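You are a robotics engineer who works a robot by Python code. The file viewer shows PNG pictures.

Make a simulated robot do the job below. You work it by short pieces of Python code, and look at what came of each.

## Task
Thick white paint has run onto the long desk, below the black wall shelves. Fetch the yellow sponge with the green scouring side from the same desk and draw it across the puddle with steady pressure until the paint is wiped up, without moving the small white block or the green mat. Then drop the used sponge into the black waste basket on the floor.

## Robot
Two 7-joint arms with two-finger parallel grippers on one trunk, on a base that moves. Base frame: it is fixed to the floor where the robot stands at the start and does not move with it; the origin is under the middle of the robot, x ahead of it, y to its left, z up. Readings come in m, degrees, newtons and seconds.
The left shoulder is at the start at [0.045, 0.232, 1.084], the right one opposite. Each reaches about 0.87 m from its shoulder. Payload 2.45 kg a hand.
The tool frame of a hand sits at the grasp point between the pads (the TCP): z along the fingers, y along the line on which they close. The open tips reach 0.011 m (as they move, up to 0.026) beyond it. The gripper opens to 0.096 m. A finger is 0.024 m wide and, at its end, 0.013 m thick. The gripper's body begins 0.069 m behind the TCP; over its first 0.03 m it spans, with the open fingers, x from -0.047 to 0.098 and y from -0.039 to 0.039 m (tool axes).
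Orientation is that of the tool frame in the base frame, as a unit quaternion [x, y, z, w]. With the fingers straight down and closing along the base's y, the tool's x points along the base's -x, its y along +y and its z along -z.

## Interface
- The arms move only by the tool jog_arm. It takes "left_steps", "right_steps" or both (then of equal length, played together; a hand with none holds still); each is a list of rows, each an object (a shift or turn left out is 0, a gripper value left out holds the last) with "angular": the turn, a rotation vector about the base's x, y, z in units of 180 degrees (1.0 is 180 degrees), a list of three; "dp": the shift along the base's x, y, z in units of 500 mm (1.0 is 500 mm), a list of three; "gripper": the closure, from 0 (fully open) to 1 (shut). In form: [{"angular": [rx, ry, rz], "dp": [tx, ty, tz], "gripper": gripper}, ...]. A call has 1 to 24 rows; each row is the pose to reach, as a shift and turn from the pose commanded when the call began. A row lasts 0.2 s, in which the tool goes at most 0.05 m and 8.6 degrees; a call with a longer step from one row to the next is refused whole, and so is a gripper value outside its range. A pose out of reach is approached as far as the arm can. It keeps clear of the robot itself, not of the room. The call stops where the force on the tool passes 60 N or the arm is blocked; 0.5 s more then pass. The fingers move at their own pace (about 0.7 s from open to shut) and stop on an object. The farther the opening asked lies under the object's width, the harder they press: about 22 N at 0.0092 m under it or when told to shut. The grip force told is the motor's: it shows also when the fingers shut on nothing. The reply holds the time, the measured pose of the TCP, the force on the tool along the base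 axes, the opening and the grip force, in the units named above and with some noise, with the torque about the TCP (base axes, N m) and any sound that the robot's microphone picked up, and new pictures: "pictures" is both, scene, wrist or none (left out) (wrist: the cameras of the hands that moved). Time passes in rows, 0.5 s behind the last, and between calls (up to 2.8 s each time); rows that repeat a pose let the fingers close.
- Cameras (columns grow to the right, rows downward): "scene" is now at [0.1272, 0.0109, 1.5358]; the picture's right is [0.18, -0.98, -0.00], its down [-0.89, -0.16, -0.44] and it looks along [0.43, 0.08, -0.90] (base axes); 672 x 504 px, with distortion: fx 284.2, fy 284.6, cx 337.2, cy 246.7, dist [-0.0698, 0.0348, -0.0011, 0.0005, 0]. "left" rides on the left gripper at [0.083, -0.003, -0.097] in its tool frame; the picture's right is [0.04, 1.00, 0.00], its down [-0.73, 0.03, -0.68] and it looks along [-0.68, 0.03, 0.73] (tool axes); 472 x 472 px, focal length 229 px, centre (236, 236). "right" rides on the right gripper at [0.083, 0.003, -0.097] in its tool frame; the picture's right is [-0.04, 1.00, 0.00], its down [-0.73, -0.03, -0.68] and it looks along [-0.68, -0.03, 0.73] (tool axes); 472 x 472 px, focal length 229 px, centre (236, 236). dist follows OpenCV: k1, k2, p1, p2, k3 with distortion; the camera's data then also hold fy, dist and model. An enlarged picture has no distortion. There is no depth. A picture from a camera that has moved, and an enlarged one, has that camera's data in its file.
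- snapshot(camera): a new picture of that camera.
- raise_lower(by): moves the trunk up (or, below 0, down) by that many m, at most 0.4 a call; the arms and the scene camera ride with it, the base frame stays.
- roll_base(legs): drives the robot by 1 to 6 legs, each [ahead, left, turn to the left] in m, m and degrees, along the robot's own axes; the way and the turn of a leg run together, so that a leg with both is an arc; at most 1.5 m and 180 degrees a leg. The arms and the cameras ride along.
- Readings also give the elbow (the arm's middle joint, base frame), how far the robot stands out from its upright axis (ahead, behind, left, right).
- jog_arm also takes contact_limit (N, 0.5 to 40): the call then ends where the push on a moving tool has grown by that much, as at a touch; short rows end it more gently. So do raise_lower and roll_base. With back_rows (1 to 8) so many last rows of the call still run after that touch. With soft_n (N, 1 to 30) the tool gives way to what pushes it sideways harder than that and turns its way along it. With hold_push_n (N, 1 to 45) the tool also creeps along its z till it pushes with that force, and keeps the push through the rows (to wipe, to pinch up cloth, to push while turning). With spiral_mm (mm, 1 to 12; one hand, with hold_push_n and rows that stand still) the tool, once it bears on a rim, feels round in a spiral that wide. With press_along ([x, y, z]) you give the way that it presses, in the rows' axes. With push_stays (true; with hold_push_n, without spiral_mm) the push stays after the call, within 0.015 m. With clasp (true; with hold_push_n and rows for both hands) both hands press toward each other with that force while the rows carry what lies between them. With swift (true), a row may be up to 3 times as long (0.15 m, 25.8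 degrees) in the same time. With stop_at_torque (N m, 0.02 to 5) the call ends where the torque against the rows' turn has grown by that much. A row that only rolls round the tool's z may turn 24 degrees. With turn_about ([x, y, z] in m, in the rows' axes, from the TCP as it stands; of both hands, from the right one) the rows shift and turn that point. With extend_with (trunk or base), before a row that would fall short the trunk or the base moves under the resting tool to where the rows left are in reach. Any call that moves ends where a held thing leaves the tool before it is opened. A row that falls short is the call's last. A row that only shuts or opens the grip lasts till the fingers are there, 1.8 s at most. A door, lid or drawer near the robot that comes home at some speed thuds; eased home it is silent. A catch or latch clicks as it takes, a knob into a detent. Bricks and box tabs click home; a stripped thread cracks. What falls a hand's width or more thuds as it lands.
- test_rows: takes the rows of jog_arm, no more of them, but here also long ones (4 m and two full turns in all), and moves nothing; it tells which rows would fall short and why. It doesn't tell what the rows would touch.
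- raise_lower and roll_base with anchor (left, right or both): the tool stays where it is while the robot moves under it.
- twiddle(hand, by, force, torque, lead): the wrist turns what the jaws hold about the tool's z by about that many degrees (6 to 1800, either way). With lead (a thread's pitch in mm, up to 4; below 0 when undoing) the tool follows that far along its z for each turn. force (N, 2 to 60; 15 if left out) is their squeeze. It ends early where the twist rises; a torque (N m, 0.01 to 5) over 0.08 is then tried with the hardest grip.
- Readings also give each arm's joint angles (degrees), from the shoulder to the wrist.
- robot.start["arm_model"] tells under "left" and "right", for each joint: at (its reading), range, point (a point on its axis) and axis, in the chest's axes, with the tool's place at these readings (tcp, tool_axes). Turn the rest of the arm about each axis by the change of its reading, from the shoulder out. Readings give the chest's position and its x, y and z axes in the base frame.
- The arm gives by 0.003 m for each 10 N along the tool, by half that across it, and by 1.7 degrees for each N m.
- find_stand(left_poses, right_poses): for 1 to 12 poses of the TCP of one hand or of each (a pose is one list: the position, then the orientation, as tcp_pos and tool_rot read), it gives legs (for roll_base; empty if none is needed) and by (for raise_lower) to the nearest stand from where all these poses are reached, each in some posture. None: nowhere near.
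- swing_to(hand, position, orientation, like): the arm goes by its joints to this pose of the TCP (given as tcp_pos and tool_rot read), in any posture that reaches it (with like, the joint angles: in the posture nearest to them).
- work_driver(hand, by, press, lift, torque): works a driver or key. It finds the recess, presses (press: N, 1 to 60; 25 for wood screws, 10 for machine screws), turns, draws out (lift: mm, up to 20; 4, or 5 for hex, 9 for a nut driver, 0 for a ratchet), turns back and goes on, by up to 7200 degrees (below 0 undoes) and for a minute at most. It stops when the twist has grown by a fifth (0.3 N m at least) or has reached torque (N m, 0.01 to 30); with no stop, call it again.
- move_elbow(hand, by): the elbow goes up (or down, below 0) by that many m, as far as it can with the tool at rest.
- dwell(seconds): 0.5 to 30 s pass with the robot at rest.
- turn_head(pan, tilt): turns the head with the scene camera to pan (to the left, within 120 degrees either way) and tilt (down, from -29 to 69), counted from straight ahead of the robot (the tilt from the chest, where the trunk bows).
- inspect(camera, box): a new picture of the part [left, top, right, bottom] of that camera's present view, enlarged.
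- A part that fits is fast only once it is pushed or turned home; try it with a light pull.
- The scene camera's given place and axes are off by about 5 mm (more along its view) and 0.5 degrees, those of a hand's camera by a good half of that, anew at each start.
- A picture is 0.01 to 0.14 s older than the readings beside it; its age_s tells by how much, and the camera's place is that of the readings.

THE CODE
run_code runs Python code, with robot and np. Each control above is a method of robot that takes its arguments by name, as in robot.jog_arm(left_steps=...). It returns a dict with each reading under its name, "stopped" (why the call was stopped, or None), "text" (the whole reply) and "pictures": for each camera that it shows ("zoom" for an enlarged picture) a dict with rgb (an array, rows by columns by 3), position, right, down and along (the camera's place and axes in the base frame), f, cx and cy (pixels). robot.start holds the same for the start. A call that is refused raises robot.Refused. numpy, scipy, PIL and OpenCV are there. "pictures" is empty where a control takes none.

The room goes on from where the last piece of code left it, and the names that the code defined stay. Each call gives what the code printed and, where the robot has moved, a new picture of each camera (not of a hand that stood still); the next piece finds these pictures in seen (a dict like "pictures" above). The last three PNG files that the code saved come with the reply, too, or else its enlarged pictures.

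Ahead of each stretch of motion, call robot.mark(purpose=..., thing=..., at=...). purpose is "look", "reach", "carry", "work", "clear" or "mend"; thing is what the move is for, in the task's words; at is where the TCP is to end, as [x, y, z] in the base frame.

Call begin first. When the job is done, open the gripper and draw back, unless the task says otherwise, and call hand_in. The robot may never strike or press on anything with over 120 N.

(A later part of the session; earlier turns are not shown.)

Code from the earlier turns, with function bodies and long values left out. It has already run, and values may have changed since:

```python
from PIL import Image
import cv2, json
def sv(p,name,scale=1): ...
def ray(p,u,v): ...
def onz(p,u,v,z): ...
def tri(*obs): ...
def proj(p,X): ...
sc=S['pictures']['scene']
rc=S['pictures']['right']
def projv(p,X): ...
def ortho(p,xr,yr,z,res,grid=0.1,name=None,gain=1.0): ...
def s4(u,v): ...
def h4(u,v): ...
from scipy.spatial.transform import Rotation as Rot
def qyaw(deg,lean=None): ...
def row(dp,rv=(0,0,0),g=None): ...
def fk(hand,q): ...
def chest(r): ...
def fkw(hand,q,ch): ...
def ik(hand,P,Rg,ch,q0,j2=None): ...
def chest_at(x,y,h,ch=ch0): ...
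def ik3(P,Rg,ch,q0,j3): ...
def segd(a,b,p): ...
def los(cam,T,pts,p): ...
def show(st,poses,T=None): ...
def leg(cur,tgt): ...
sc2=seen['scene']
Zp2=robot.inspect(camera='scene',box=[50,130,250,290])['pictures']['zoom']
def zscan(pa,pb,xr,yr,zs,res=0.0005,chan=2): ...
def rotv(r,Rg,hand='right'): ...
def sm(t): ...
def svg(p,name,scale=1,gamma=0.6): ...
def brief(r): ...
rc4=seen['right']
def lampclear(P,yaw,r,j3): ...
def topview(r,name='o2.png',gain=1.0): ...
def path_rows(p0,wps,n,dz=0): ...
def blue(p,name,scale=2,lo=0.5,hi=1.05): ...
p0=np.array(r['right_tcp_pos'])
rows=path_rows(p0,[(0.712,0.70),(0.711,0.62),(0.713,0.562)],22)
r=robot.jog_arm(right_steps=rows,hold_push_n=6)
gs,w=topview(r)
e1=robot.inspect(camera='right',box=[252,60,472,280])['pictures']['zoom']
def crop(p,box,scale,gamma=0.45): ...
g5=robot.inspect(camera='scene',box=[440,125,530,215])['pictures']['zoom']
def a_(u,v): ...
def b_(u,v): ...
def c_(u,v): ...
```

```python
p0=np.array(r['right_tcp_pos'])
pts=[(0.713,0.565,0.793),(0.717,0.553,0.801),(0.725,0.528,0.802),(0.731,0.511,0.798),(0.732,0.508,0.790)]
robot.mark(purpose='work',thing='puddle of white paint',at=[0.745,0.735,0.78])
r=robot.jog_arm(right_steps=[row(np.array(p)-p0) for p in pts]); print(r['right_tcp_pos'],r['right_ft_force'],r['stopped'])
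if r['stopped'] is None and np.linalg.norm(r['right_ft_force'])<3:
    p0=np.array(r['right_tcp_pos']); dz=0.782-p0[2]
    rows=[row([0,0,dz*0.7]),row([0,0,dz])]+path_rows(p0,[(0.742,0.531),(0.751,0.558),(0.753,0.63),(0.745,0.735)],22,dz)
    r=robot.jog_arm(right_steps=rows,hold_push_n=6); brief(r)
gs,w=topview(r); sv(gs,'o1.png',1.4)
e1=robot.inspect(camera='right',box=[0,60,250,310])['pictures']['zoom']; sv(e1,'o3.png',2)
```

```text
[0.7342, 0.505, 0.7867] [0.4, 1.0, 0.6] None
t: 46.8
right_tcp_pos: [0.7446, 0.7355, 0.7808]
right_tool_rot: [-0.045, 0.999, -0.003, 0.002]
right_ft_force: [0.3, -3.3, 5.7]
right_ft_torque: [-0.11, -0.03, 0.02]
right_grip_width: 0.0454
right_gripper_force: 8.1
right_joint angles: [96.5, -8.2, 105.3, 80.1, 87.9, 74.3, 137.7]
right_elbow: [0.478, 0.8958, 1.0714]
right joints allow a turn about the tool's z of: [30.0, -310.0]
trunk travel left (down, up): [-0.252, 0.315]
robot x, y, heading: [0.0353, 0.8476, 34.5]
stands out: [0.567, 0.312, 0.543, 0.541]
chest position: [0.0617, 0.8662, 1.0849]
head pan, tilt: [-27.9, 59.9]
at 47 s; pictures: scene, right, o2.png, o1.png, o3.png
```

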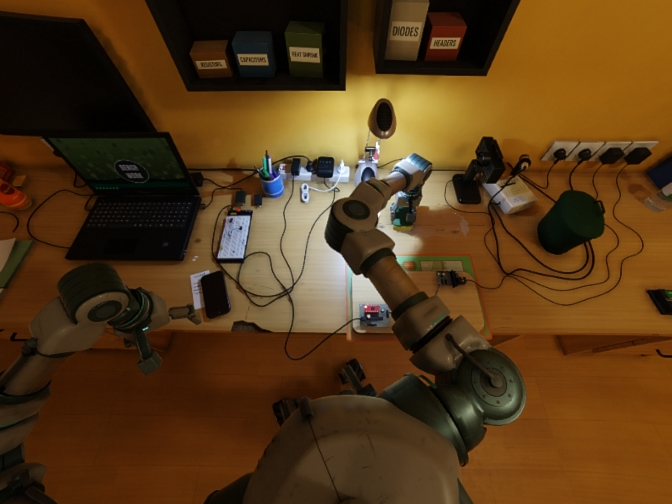

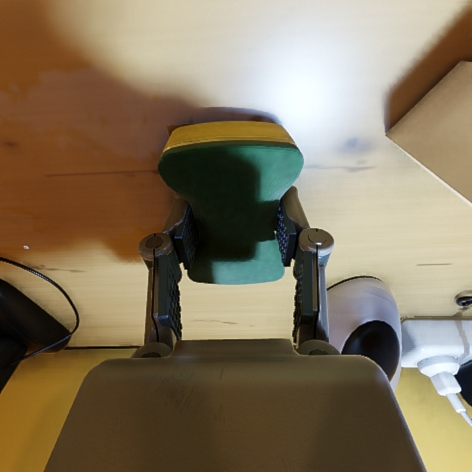

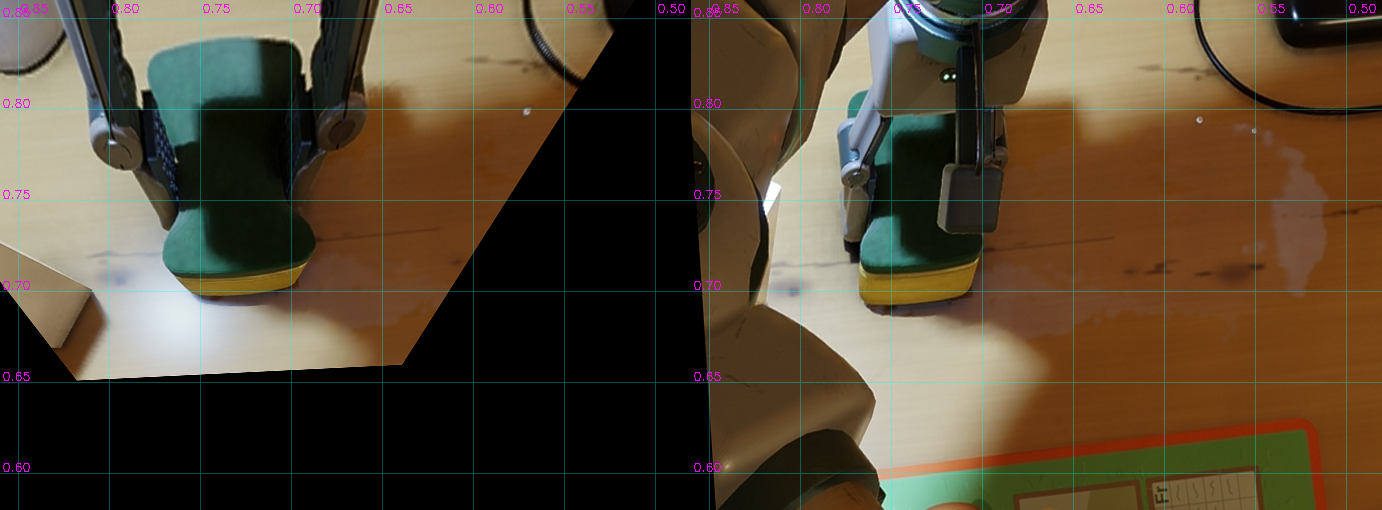

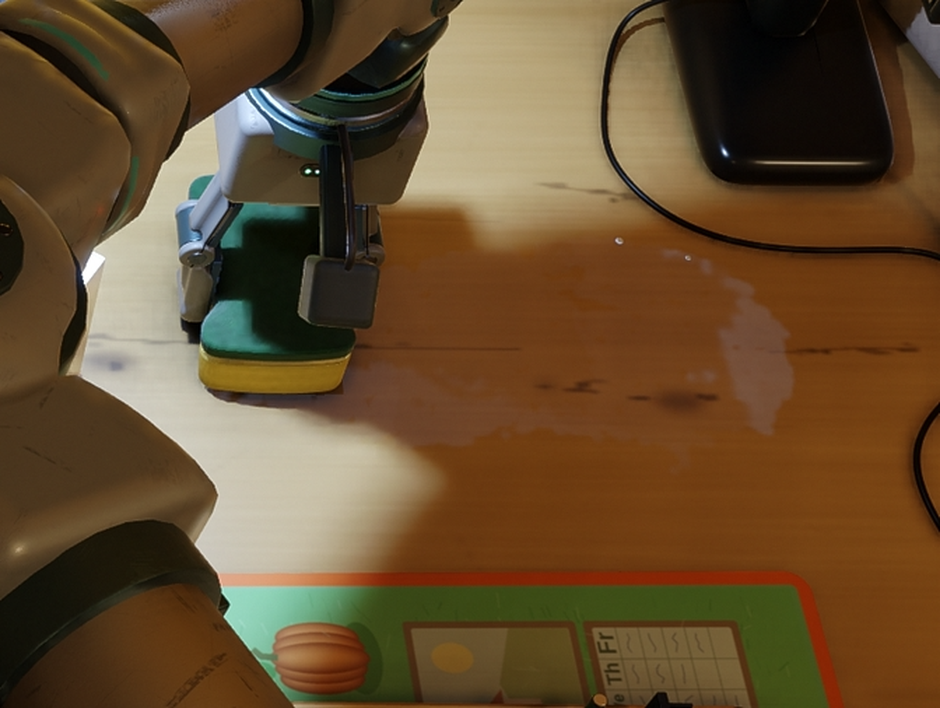

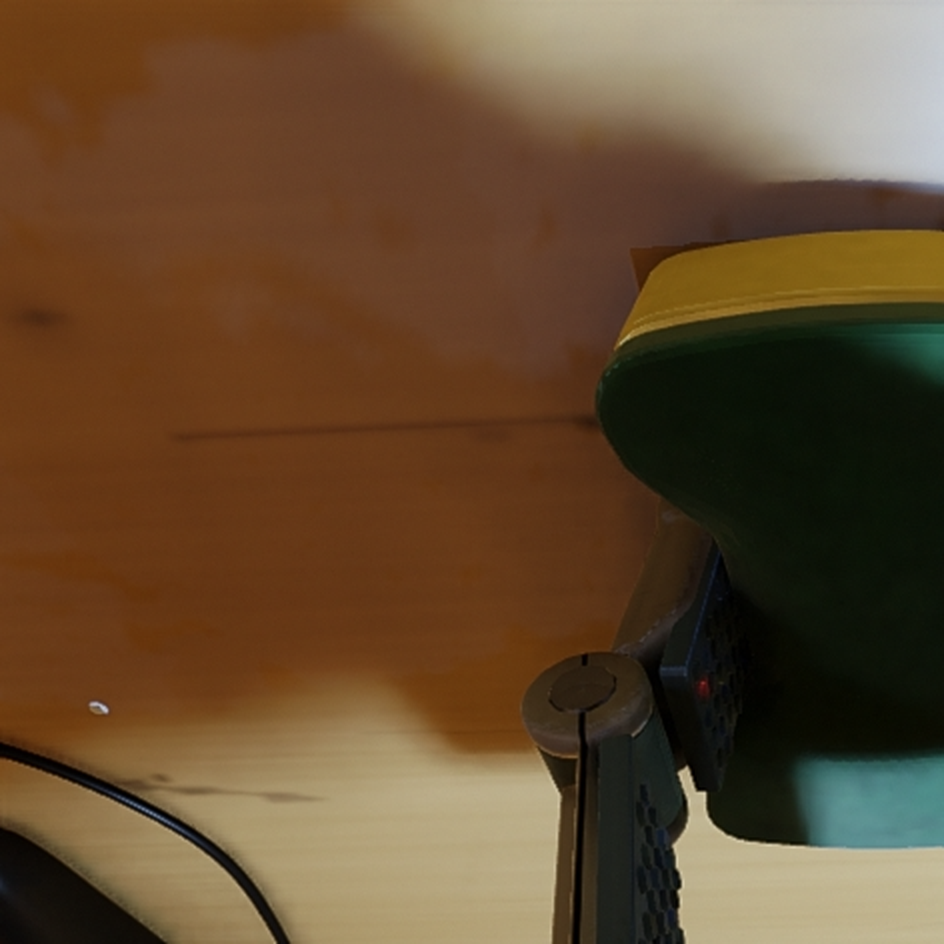

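```python
gs_4=gs
p0=np.array(r['right_tcp_pos'])
rows=path_rows(p0,[(0.724,0.738),(0.711,0.712),(0.711,0.62),(0.716,0.56),(0.729,0.508)],24)
robot.mark(purpose='work',thing='puddle of white paint',at=[0.729,0.508,0.78])
r=robot.jog_arm(right_steps=rows,hold_push_n=6); brief(r)
gs,w=topview(r)
e1=robot.inspect(camera='right',box=[222,70,472,320])['pictures']['zoom']; sv(e1,'o3.png',2)
```

```text
t: 52.6
right_tcp_pos: [0.7279, 0.5106, 0.7797]
right_tool_rot: [-0.046, 0.999, 0.001, 0.001]
right_ft_force: [-1.3, 3.3, 6.2]
right_ft_torque: [0.12, 0.03, 0.0]
right_grip_width: 0.0454
right_gripper_force: 7.9
right_joint angles: [94.3, 17.1, 103.8, 76.5, 90.0, 77.0, 115.3]
right_elbow: [0.5394, 0.7562, 1.0597]
right joints allow a turn about the tool's z of: [50.0, -280.0]
trunk travel left (down, up): [-0.252, 0.315]
robot x, y, heading: [0.0353, 0.8476, 34.5]
stands out: [0.454, 0.312, 0.543, 0.715]
chest position: [0.0614, 0.8666, 1.0849]
head pan, tilt: [-27.9, 59.9]
at 53 s; pictures: scene, right, o2.png, o3.png
```

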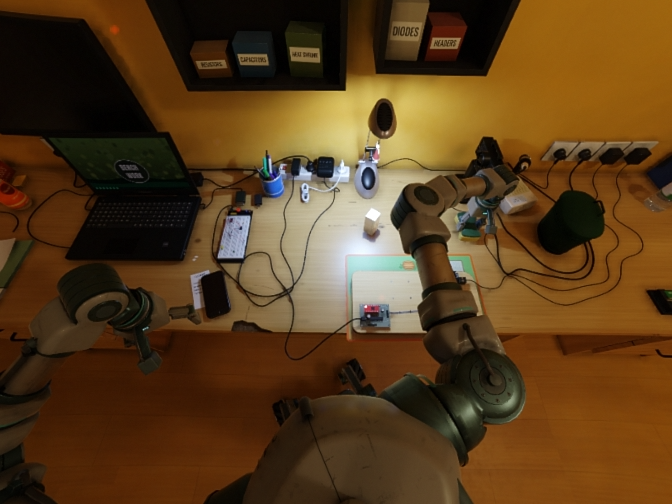

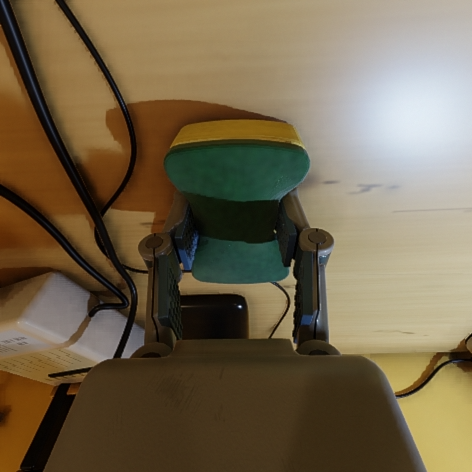

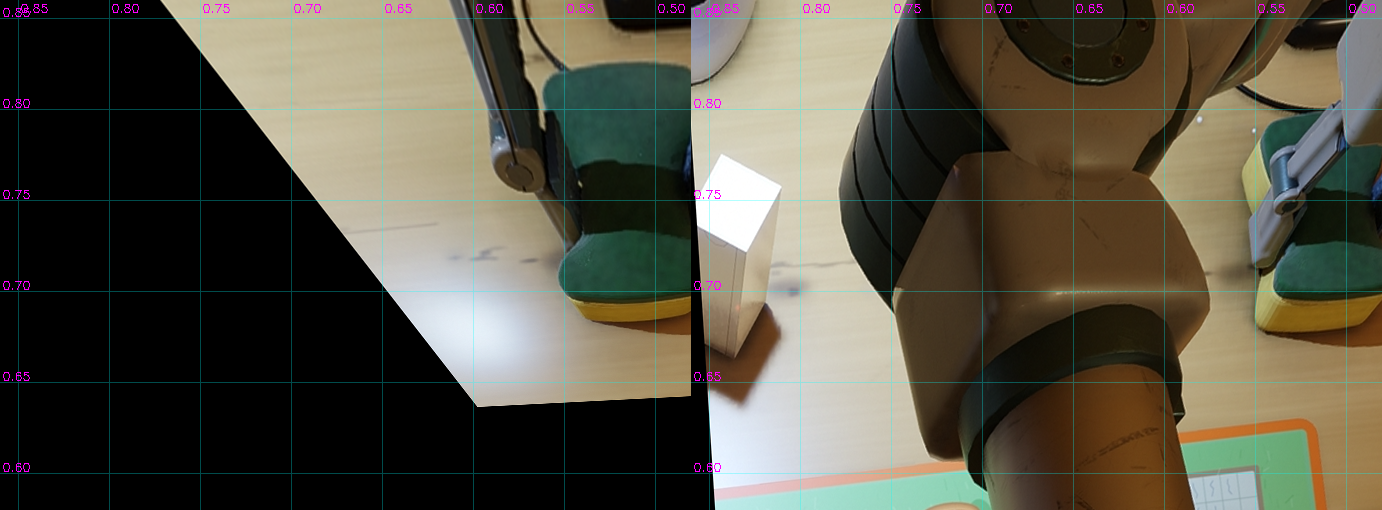

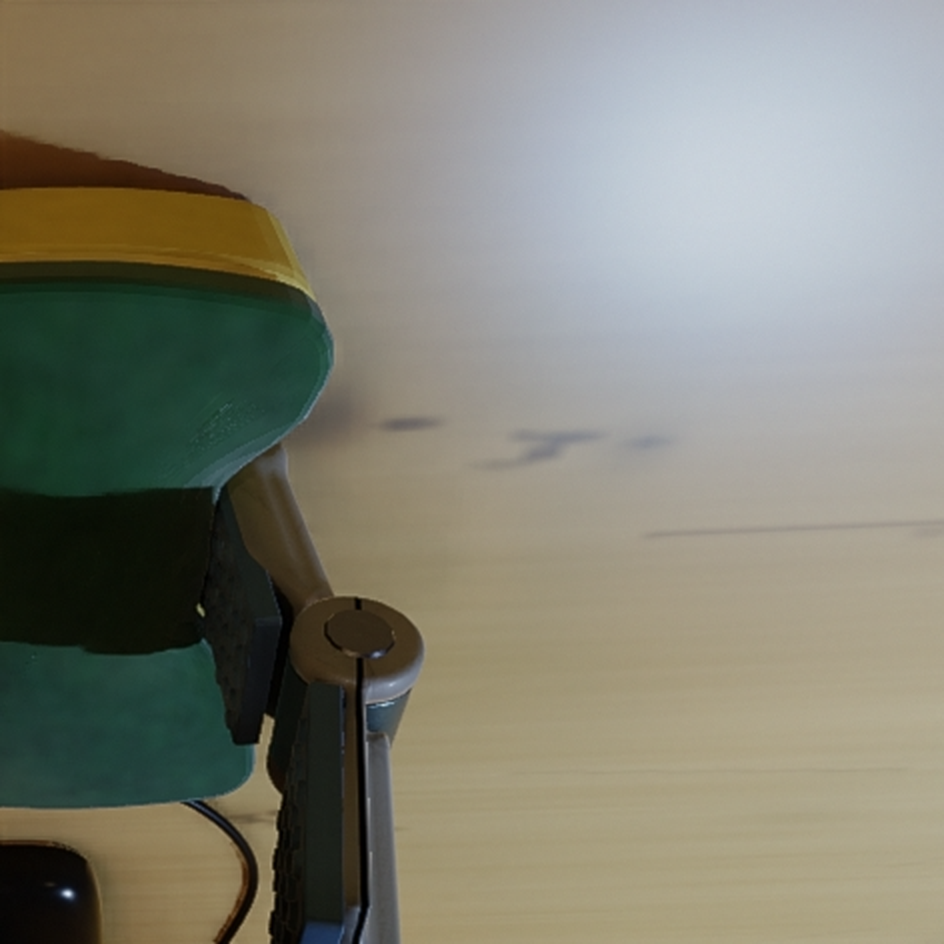

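```python
p0=np.array(r['right_tcp_pos']); rv=rotv(r,qyaw(-14))
pts=[(0.728,0.514,0.792),(0.734,0.529,0.799),(0.745,0.551,0.800),(0.754,0.565,0.797),(0.756,0.568,0.791)]
robot.mark(purpose='work',thing='puddle of white paint',at=[0.712,0.518,0.78])
r=robot.jog_arm(right_steps=[row(np.array(p)-p0,rv*s) for p,s in zip(pts,(0.05,0.35,0.7,0.95,1))]); print(r['right_tcp_pos'],r['right_ft_force'],r['stopped'])
if r['stopped'] is None and np.linalg.norm(r['right_ft_force'])<3:
    p0=np.array(r['right_tcp_pos']); dz=0.781-p0[2]
    rows=[row([0,0,dz*0.7]),row([0,0,dz])]+path_rows(p0,[(0.746,0.545),(0.733,0.526),(0.712,0.518)],10,dz)
    r=robot.jog_arm(right_steps=rows,hold_push_n=6); brief(r)
gs,w=topview(r); sv(gs,'o1.png',1.4)
```

```text
[0.7575, 0.5648, 0.7876] [1.2, 0.1, -0.7] None
t: 56.7
right_tcp_pos: [0.7122, 0.5209, 0.7806]
right_tool_rot: [0.123, 0.992, 0.001, 0.002]
right_ft_force: [3.3, 0.8, 5.4]
right_ft_torque: [0.08, -0.06, 0.0]
right_grip_width: 0.0451
right_gripper_force: 7.7
right_joint angles: [94.7, 14.0, 103.8, 82.2, 90.9, 76.6, 131.9]
right_elbow: [0.5376, 0.7762, 1.0643]
right joints allow a turn about the tool's z of: [40.0, -300.0]
trunk travel left (down, up): [-0.252, 0.315]
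robot x, y, heading: [0.0353, 0.8476, 34.5]
stands out: [0.454, 0.312, 0.543, 0.7]
chest position: [0.0631, 0.8657, 1.0854]
head pan, tilt: [-27.9, 59.9]
at 57 s; pictures: scene, right, o2.png, o1.png
```

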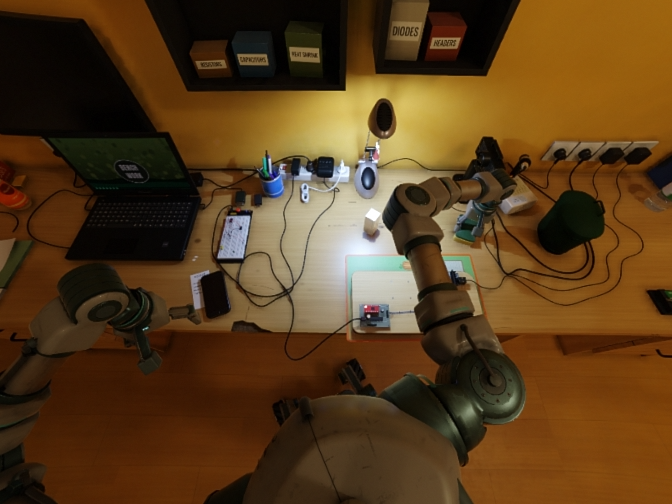

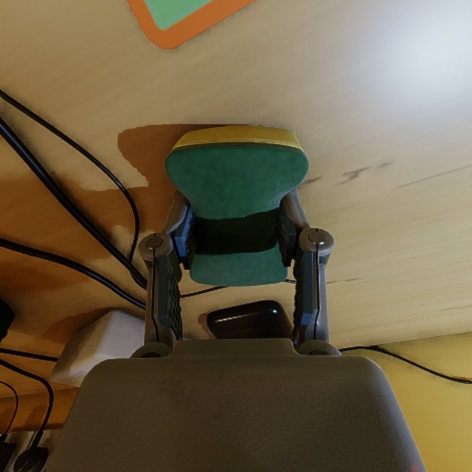

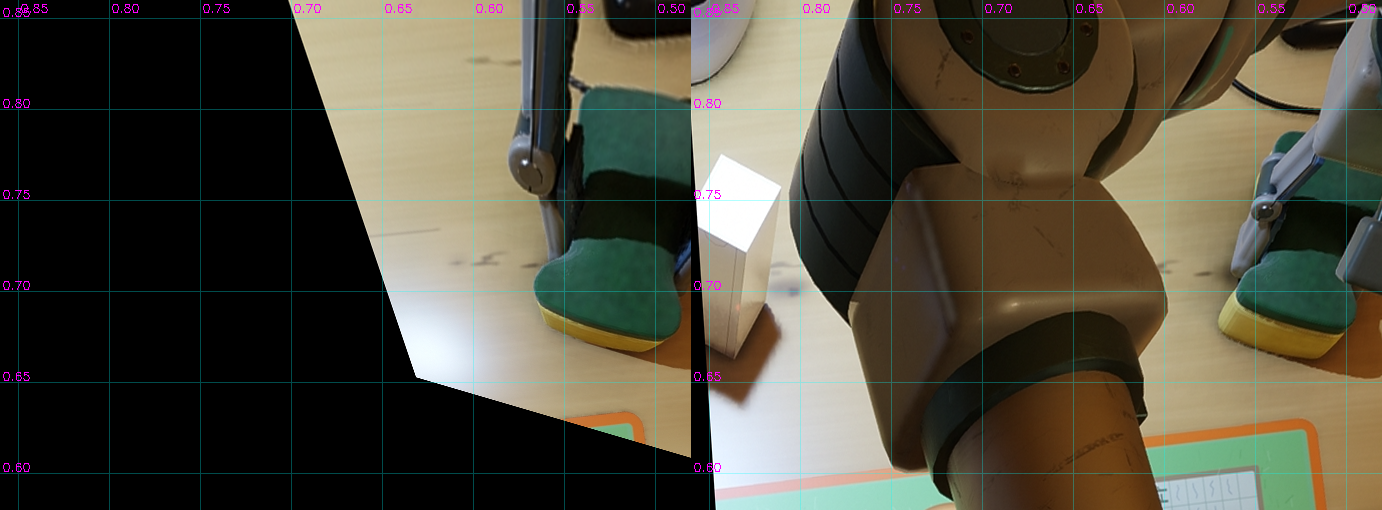

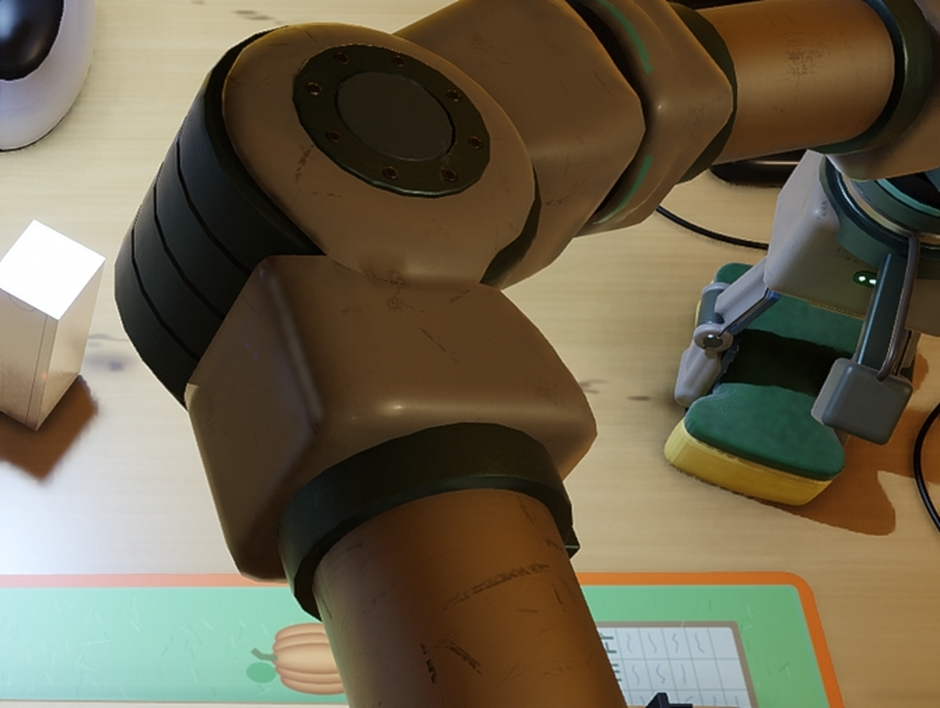

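```python
p0=np.array(r['right_tcp_pos']); P=np.array([0.635,0.63,0.99]); rv=rotv(r,qyaw(5))
N=9; rows=[]
for i in range(N):
    t=(i+1)/N; s=sm((t-0.1)/0.9); rows.append(row((P-p0)*np.array([s,s,sm(t)]),rv*s))
t=robot.test_rows(right_steps=rows)['text']; print(t,[lampclear(p0+np.array(x['dp'])*0.5,5,r,100) for x in rows])
if 'every row' in t:
    robot.mark(purpose='carry',thing='used sponge',at=list(P))
    r=robot.jog_arm(right_steps=rows); brief(r)
    gs,w=topview(r); sv(gs,'o1.png',1.4)
    e1=robot.inspect(camera='right',box=[90,20,390,320])['pictures']['zoom']; sv(e1,'o3.png',2)
```

```text
every row is in reach [np.float64(0.127), np.float64(0.119), np.float64(0.111), np.float64(0.11), np.float64(0.117), np.float64(0.129), np.float64(0.141), np.float64(0.149), np.float64(0.152)]
t: 59.6
right_tcp_pos: [0.6345, 0.6271, 0.9856]
right_tool_rot: [-0.043, 0.999, -0.002, -0.002]
right_ft_force: [0.0, -0.2, 0.0]
right_ft_torque: [-0.01, -0.03, -0.02]
right_grip_width: 0.0446
right_gripper_force: 6.5
right_joint angles: [112.8, -9.9, 86.5, 106.8, 73.3, 91.2, 112.2]
right_elbow: [0.4625, 0.8961, 1.1787]
right joints allow a turn about the tool's z of: [60.0, -340.0]
trunk travel left (down, up): [-0.252, 0.315]
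robot x, y, heading: [0.0353, 0.8475, 34.5]
stands out: [0.454, 0.312, 0.543, 0.565]
chest position: [0.0633, 0.8659, 1.0853]
head pan, tilt: [-27.9, 59.9]
at 60 s; pictures: scene, right, o2.png, o1.png, o3.png
```

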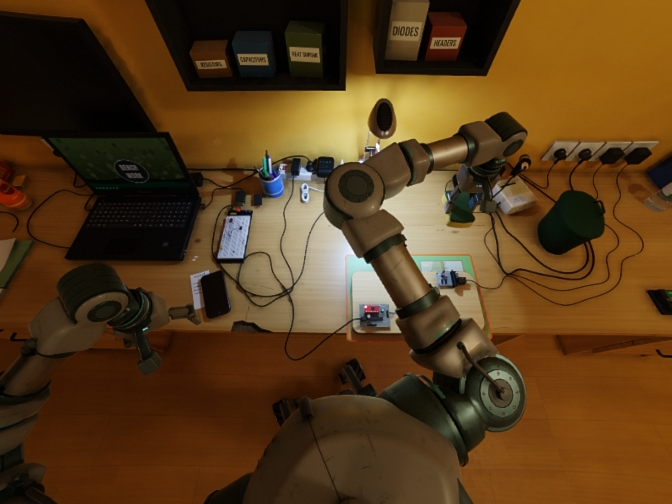

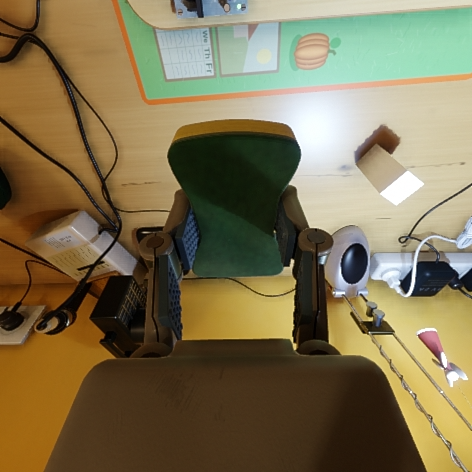

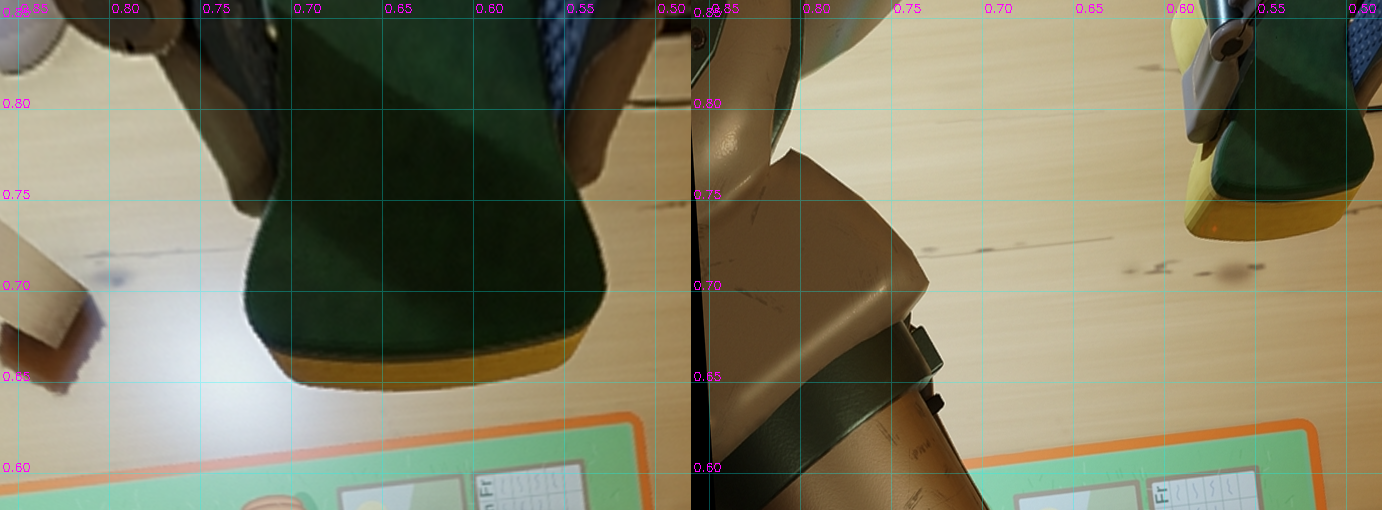

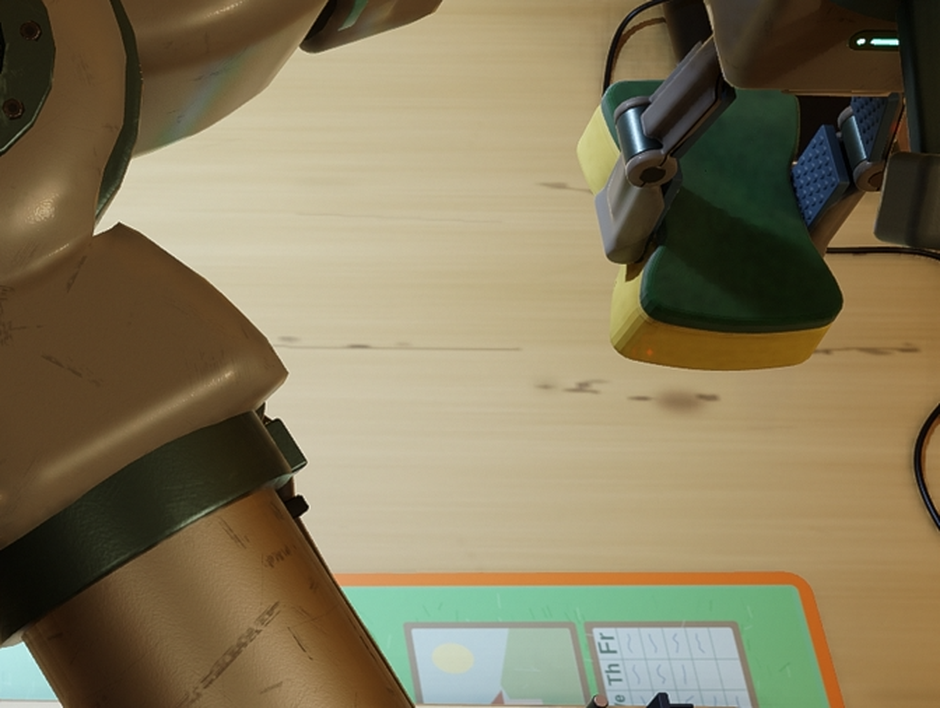

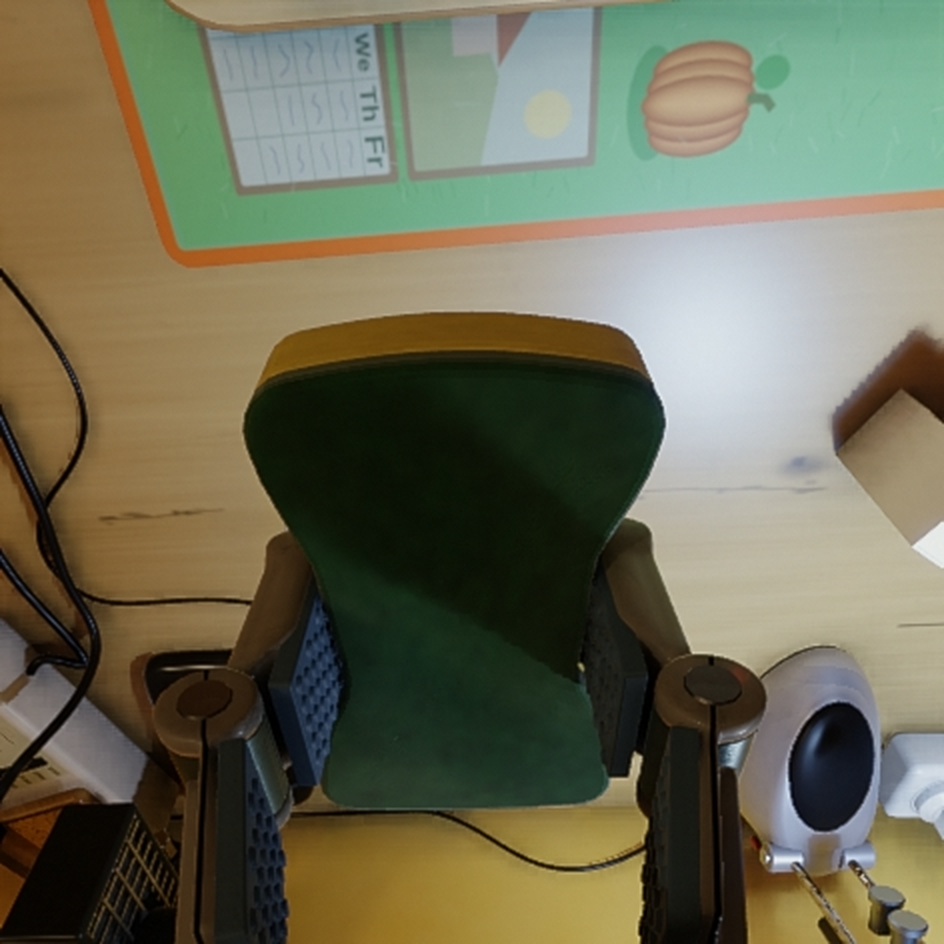

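```python
blue(gs,'o1.png',1.4,0.5,0.9)
e2=robot.inspect(camera='right',box=[280,105,380,205])['pictures']['zoom']; sv(e2,'o2.png',1.6)
s=robot.snapshot(camera='scene')['pictures']['scene']
wz=robot.inspect(camera='scene',box=[260,330,400,435])['pictures']['zoom']; svg(wz,'o3.png',1.2,0.6)
cur=r['robot x, y, heading']
def loc(P,st): return Rot.from_euler('z',-st[2],degrees=True).apply(np.array(P)-np.array([st[0],st[1],0]))
def wor(P,st): return Rot.from_euler('z',st[2],degrees=True).apply(np.array(P))+np.array([st[0],st[1],0])
print('wheel',loc(onz(s,355,359,0.06),cur),loc(onz(s,364,378,0.06),cur),'hand',loc(r['right_tcp_pos'],cur))
print('cabinet',onz(sc,403,316,0),onz(sc2,395,307,0),onz(sc2,461,290,0),onz(rc,193,94,0.02),onz(rc,314,77,0.02))
for st in ((0.13,-0.86,48),(0.15,-0.88,48)):
    print(wor(loc(r['right_tcp_pos'],cur),st))
    show(st,[([0.87,-0.92,0.8],0),([0.87,-0.92,0.55],0)],[0.88,-0.92,0.3])
```

```text
wheel [ 0.2705 -0.2103  0.06  ] [ 0.174  -0.2055  0.06  ] hand [ 0.369  -0.521   0.9856]
cabinet [ 0.5126 -0.2803  0.    ] [ 0.5333 -0.2617  0.    ] [ 0.5415 -0.6712  0.    ] [ 0.5593 -0.7124  0.02  ] [ 0.5214 -0.2467  0.02  ]
[ 0.7641 -0.9344  0.9856]
stand (0.13, -0.86, 48) u 0.034
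   [0.87, -0.92, 0.8] [ 94.   4. 100.  80.  91.  80. 144.] 0.0 elb [ 0.6  -0.76  1.06] lamp 1.653 los 0.005
   [0.87, -0.92, 0.55] [ 62.  13. 100.  46. 115.  66. 161.] 0.0 elb [ 0.59 -0.85  0.89] lamp 1.756 los 0.002
[ 0.7841 -0.9544  0.9856]
stand (0.15, -0.88, 48) u 0.051
   [0.87, -0.92, 0.8] [ 94.  -1. 100.  85.  92.  80. 144.] 0.0 elb [ 0.6  -0.76  1.06] lamp 1.652 los 0.004
   [0.87, -0.92, 0.55] [ 63.   7. 100.  53. 116.  67. 159.] 0.0 elb [ 0.59 -0.85  0.89] lamp 1.747 los 0.013
at 60 s; pictures: o1.png, o2.png, o3.png
```

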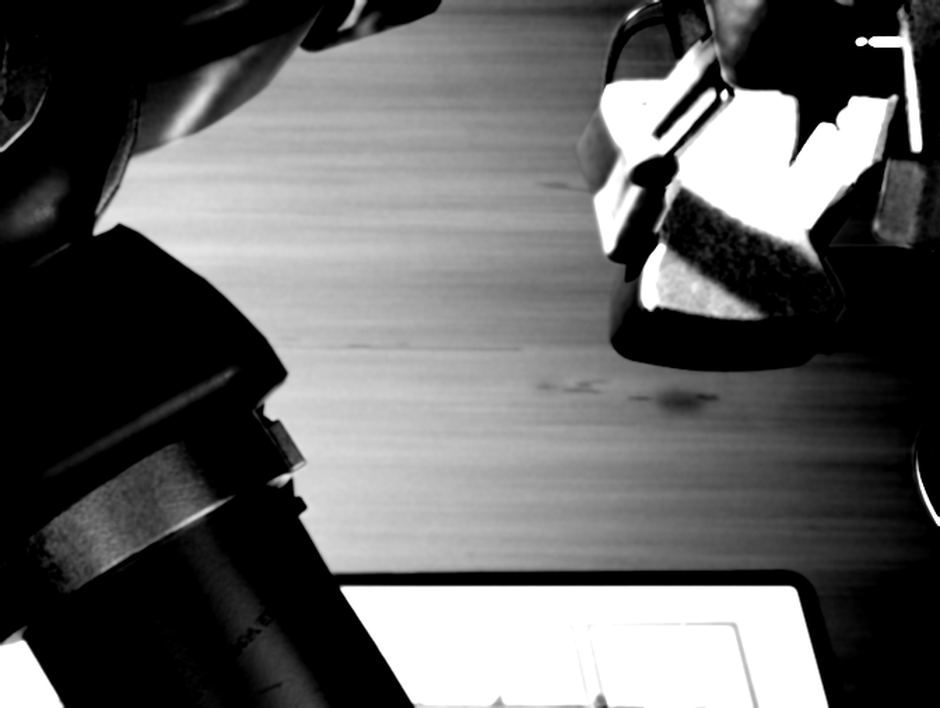

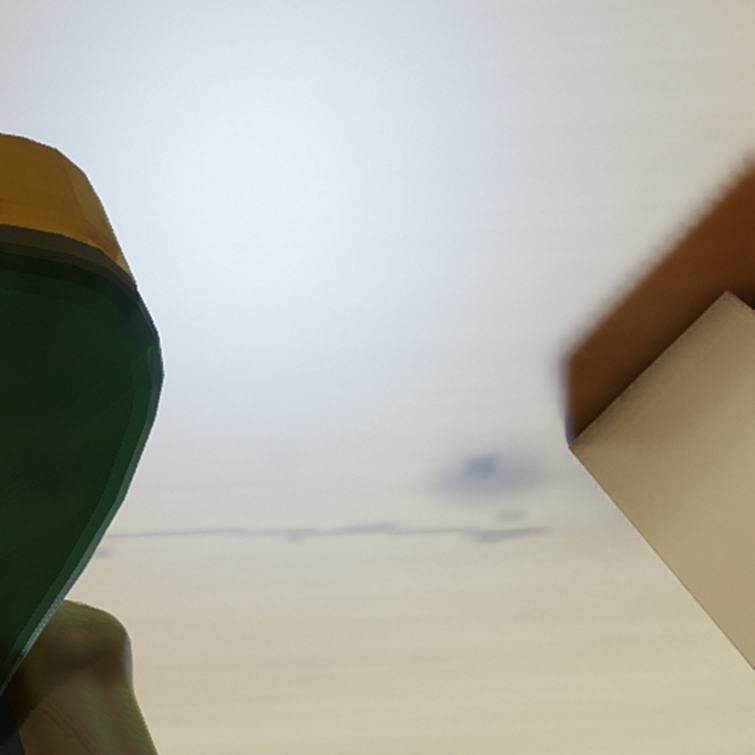

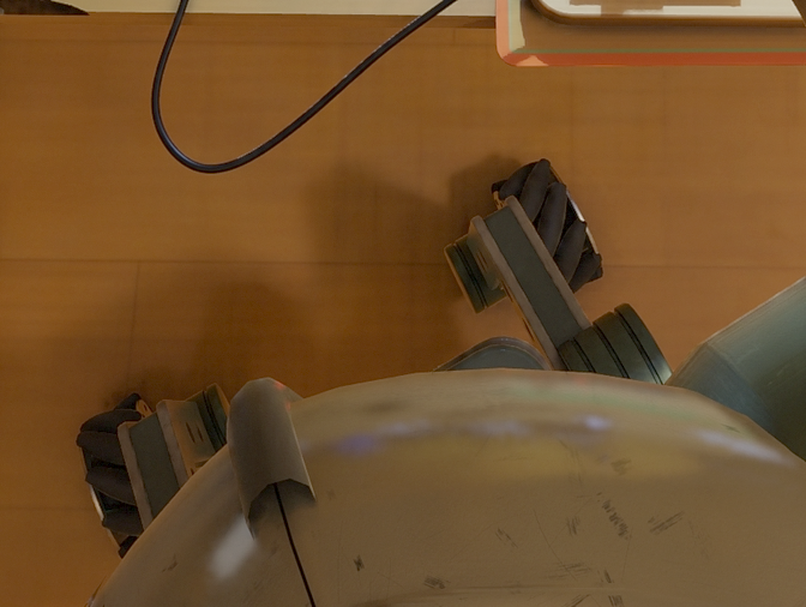

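```python
L=leg(cur,(0.14,-0.87,48)); half=[x/2 for x in L]; print(L)
hl=loc(r['right_tcp_pos'],cur)
for t in np.linspace(0,1,11):
    th=np.radians(L[2]*t); d=Rot.from_euler('z',np.radians(cur[2])+th/2).apply([L[0]*t,L[1]*t,0])*np.sinc(th/2/np.pi)
    st=(cur[0]+d[0],cur[1]+d[1],cur[2]+L[2]*t)
    print(np.round(st,3),'wheel',np.round(wor([0.275,-0.24,0],st)[:2],3),'hand',np.round(wor(hl,st)[:2],3),'rear',np.round(wor([-0.31,-0.25,0],st)[:2],2))
robot.mark(purpose='carry',thing='used sponge',at=[float(x) for x in wor(hl,st)])
r=robot.roll_base(legs=[half,half]); brief(r)
```

```text
[-1.0561501892692478, -1.3634701517135763, 13.5]
[ 0.035  0.848 34.5  ] wheel [0.398 0.805] hand [0.635 0.627] rear [-0.08  0.47]
[ 0.028  0.675 35.85 ] wheel [0.391 0.642] hand [0.632 0.469] rear [-0.08  0.29]
[ 0.024  0.503 37.2  ] wheel [0.388 0.478] hand [0.633 0.311] rear [-0.07  0.12]
[ 0.024  0.33  38.55 ] wheel [0.389 0.314] hand [0.637 0.153] rear [-0.06 -0.06]
[ 0.029  0.158 39.9  ] wheel [0.393 0.15 ] hand [ 0.646 -0.005] rear [-0.05 -0.23]
[ 0.037 -0.014 41.25 ] wheel [ 0.402 -0.013] hand [ 0.658 -0.163] rear [-0.03 -0.41]
[ 0.05  -0.186 42.6  ] wheel [ 0.414 -0.177] hand [ 0.674 -0.32 ] rear [-0.01 -0.58]
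[ 0.066 -0.358 43.95 ] wheel [ 0.431 -0.34 ] hand [ 0.693 -0.477] rear [ 0.02 -0.75]
[ 0.087 -0.529 45.3  ] wheel [ 0.451 -0.503] hand [ 0.717 -0.633] rear [ 0.05 -0.93]
[ 0.111 -0.7   46.65 ] wheel [ 0.475 -0.665] hand [ 0.744 -0.789] rear [ 0.08 -1.1 ]
[ 0.14 -0.87 48.  ] wheel [ 0.502 -0.826] hand [ 0.774 -0.944] rear [ 0.12 -1.27]
t: 68.8
right_tcp_pos: [0.7777, -0.9555, 0.9842]
right_tool_rot: [-0.158, 0.987, -0.003, -0.001]
right_ft_force: [0.5, -0.8, -1.0]
right_ft_torque: [0.04, -0.01, 0.02]
right_grip_width: 0.0446
right_gripper_force: 7.0
right_joint angles: [112.9, -10.0, 86.5, 106.8, 73.3, 91.2, 112.2]
right_elbow: [0.5484, -0.7402, 1.1783]
trunk travel left (down, up): [-0.253, 0.314]
robot x, y, heading: [0.1457, -0.8755, 47.7]
stands out: [0.454, 0.302, 0.543, 0.565]
chest position: [0.1666, -0.8562, 1.0856]
head pan, tilt: [-27.9, 59.9]
at 69 s; pictures: scene, right, left
```

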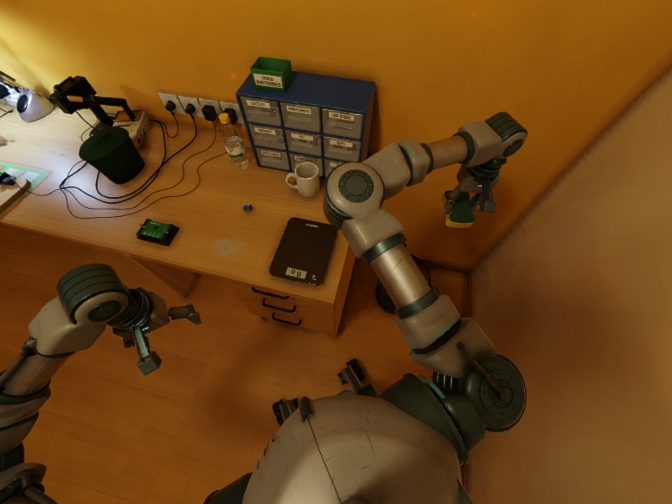

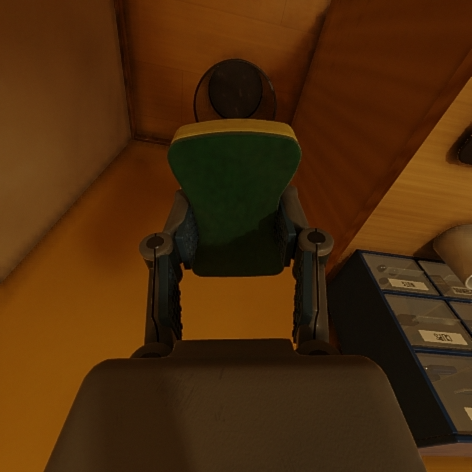

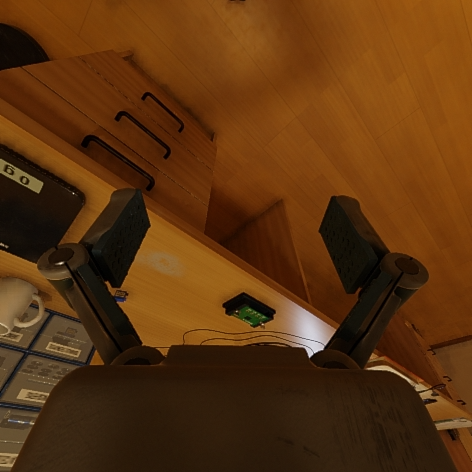

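```python
K=robot.inspect(camera='right',box=[180,40,290,150])['pictures']['zoom']; svg(K,'o1.png',2,0.5)
K2=robot.inspect(camera='scene',box=[350,235,470,325])['pictures']['zoom']; svg(K2,'o2.png',1,0.5)
K3=robot.inspect(camera='scene',box=[0,100,100,190])['pictures']['zoom']; sv(K3,'o3.png',1.3)
```

```text
at 69 s; pictures: o1.png, o2.png, o3.png
```

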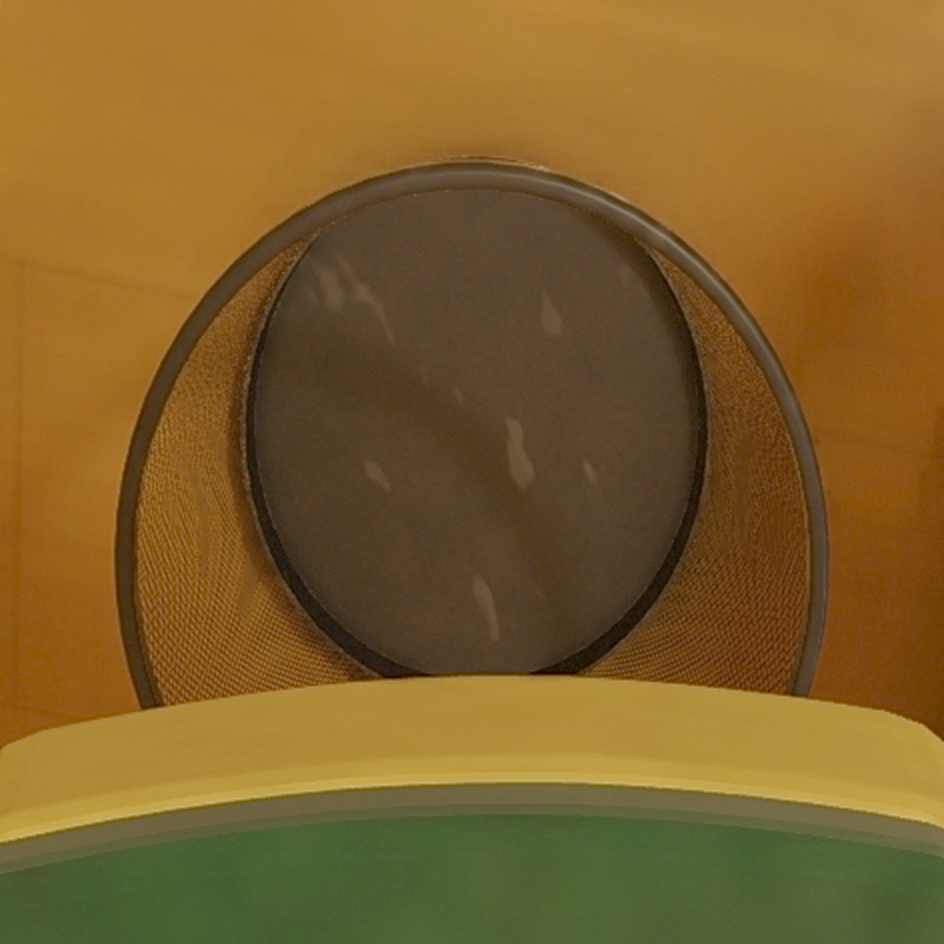

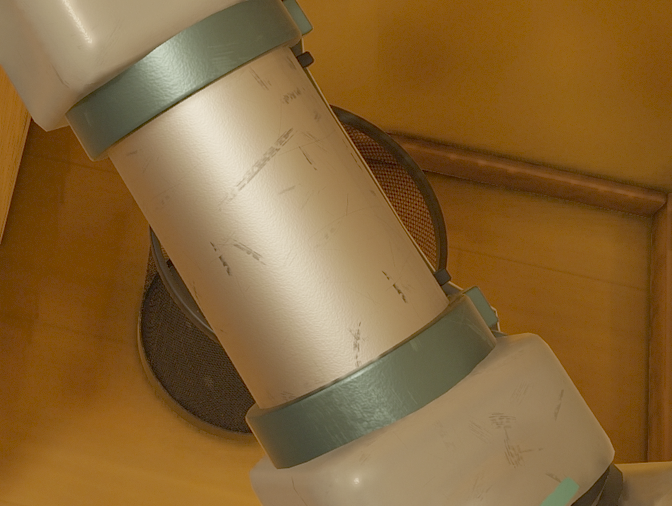

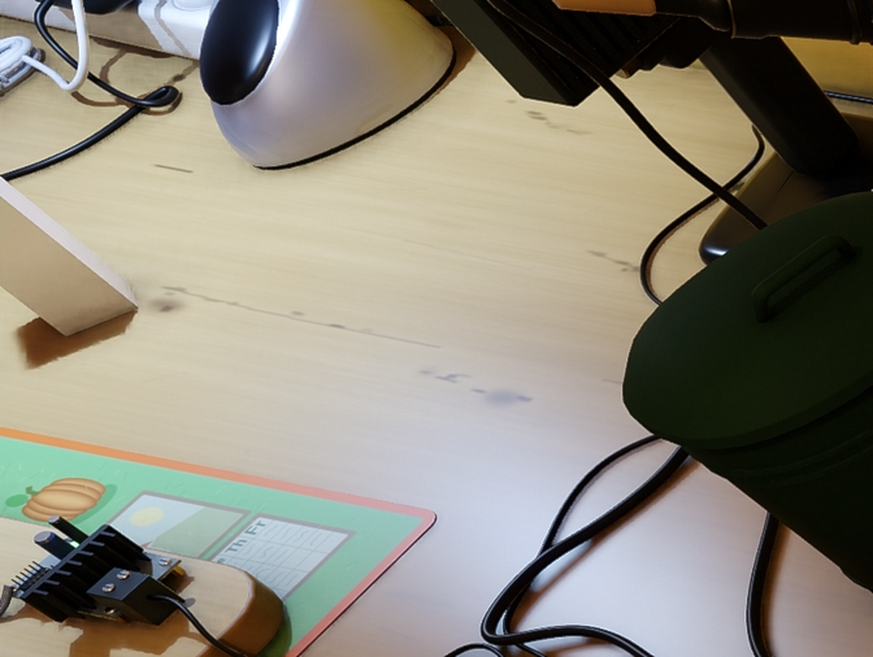

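```python
def circ(P):
    P=np.array(P)[:,:2]; A=np.c_[2*P,np.ones(len(P))]; s=np.linalg.lstsq(A,(P**2).sum(1),rcond=None)[0]
    return s[:2],round(float(np.sqrt(s[2]+s[0]**2+s[1]**2)),4)
rim=[(148,700),(125,560),(150,410),(230,278),(350,198),(480,175),(620,210),(740,318),(805,460),(818,580),(802,690)]
bot=[(258,450),(280,310),(690,380),(696,460),(650,590),(560,662),(400,662),(300,580)]
print('bottom',circ([onz(K,u/2,v/2,0.005) for u,v in bot]))
for z in (0.26,0.29,0.32):
    print(z,circ([onz(K,u/2,v/2,z) for u,v in rim]),circ([onz(K2,u,v,z) for u,v in [(340,113),(400,150),(436,210),(443,260),(155,250),(175,295),(210,330)]]))
p0=np.array(r['right_tcp_pos'])
for P,lean in (([0.875,-0.93,0.55],0),([0.875,-0.93,0.50],0),([0.875,-0.93,0.47],-12)):
    Rg=qyaw(15,[0,lean,0])
    print(P,lean,robot.test_rows(right_steps=[row(np.array([0.85,-0.94,0.8])-p0,rotv(r,Rg)/2),row(np.array(P)-p0,rotv(r,Rg))])['text'])
    for j3 in (70,90,110):
        q,e=ik3(np.array(P),Rg,chest(r),np.array(r['right_joint angles']),j3); print('  ',np.round(q),round(e,3),fkw('right',q,chest(r))[2][[3,5]].ravel())
```

```text
bottom (array([ 0.8945, -0.9298]), 0.1035)
0.26 (array([ 0.8999, -0.929 ]), 0.1307) (array([ 0.8994, -0.9239]), 0.1293)
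0.29 (array([ 0.8926, -0.9309]), 0.126) (array([ 0.8843, -0.9212]), 0.1262)
0.32 (array([ 0.8853, -0.9327]), 0.1212) (array([ 0.8691, -0.9185]), 0.1232)
[0.875, -0.93, 0.55] 0 every row is in reach
   [ 48.  11.  70.  50. 144.  79. 155.] 0.0 [ 0.5707 -0.8952  0.8431  0.875  -0.9301  0.7566]
   [ 58.   9.  90.  50. 125.  71. 148.] 0.0 [ 0.5865 -0.8661  0.8747  0.875  -0.9301  0.7566]
   [ 68.  11. 110.  50. 105.  62. 143.] 0.0 [ 0.6085 -0.8534  0.9128  0.875  -0.93    0.7566]
[0.875, -0.93, 0.5] 0 every row is in reach
   [ 48.  18.  70.  32. 144.  67. 161.] 0.0 [ 0.5914 -0.9281  0.8509  0.875  -0.9301  0.7066]
   [ 54.  17.  90.  32. 125.  63. 156.] 0.0 [ 0.6002 -0.9124  0.8662  0.875  -0.9301  0.7066]
   [ 60.  18. 110.  32. 105.  57. 153.] 0.0 [ 0.6125 -0.9047  0.8848  0.875  -0.9301  0.7066]
[0.875, -0.93, 0.47] -12 every row is in reach
   [ 42.  11.  70.  41. 150.  55. 158.] 0.0 [ 0.5495 -0.9154  0.8178  0.832  -0.9301  0.6721]
   [ 49.   9.  90.  41. 134.  50. 150.] 0.0 [ 0.5633 -0.8914  0.8381  0.832  -0.9301  0.6721]
   [ 57.  11. 110.  41. 117.  44. 143.] 0.0 [ 0.5828 -0.8786  0.8632  0.832  -0.93    0.6721]
at 69 s; pictures: scene
```

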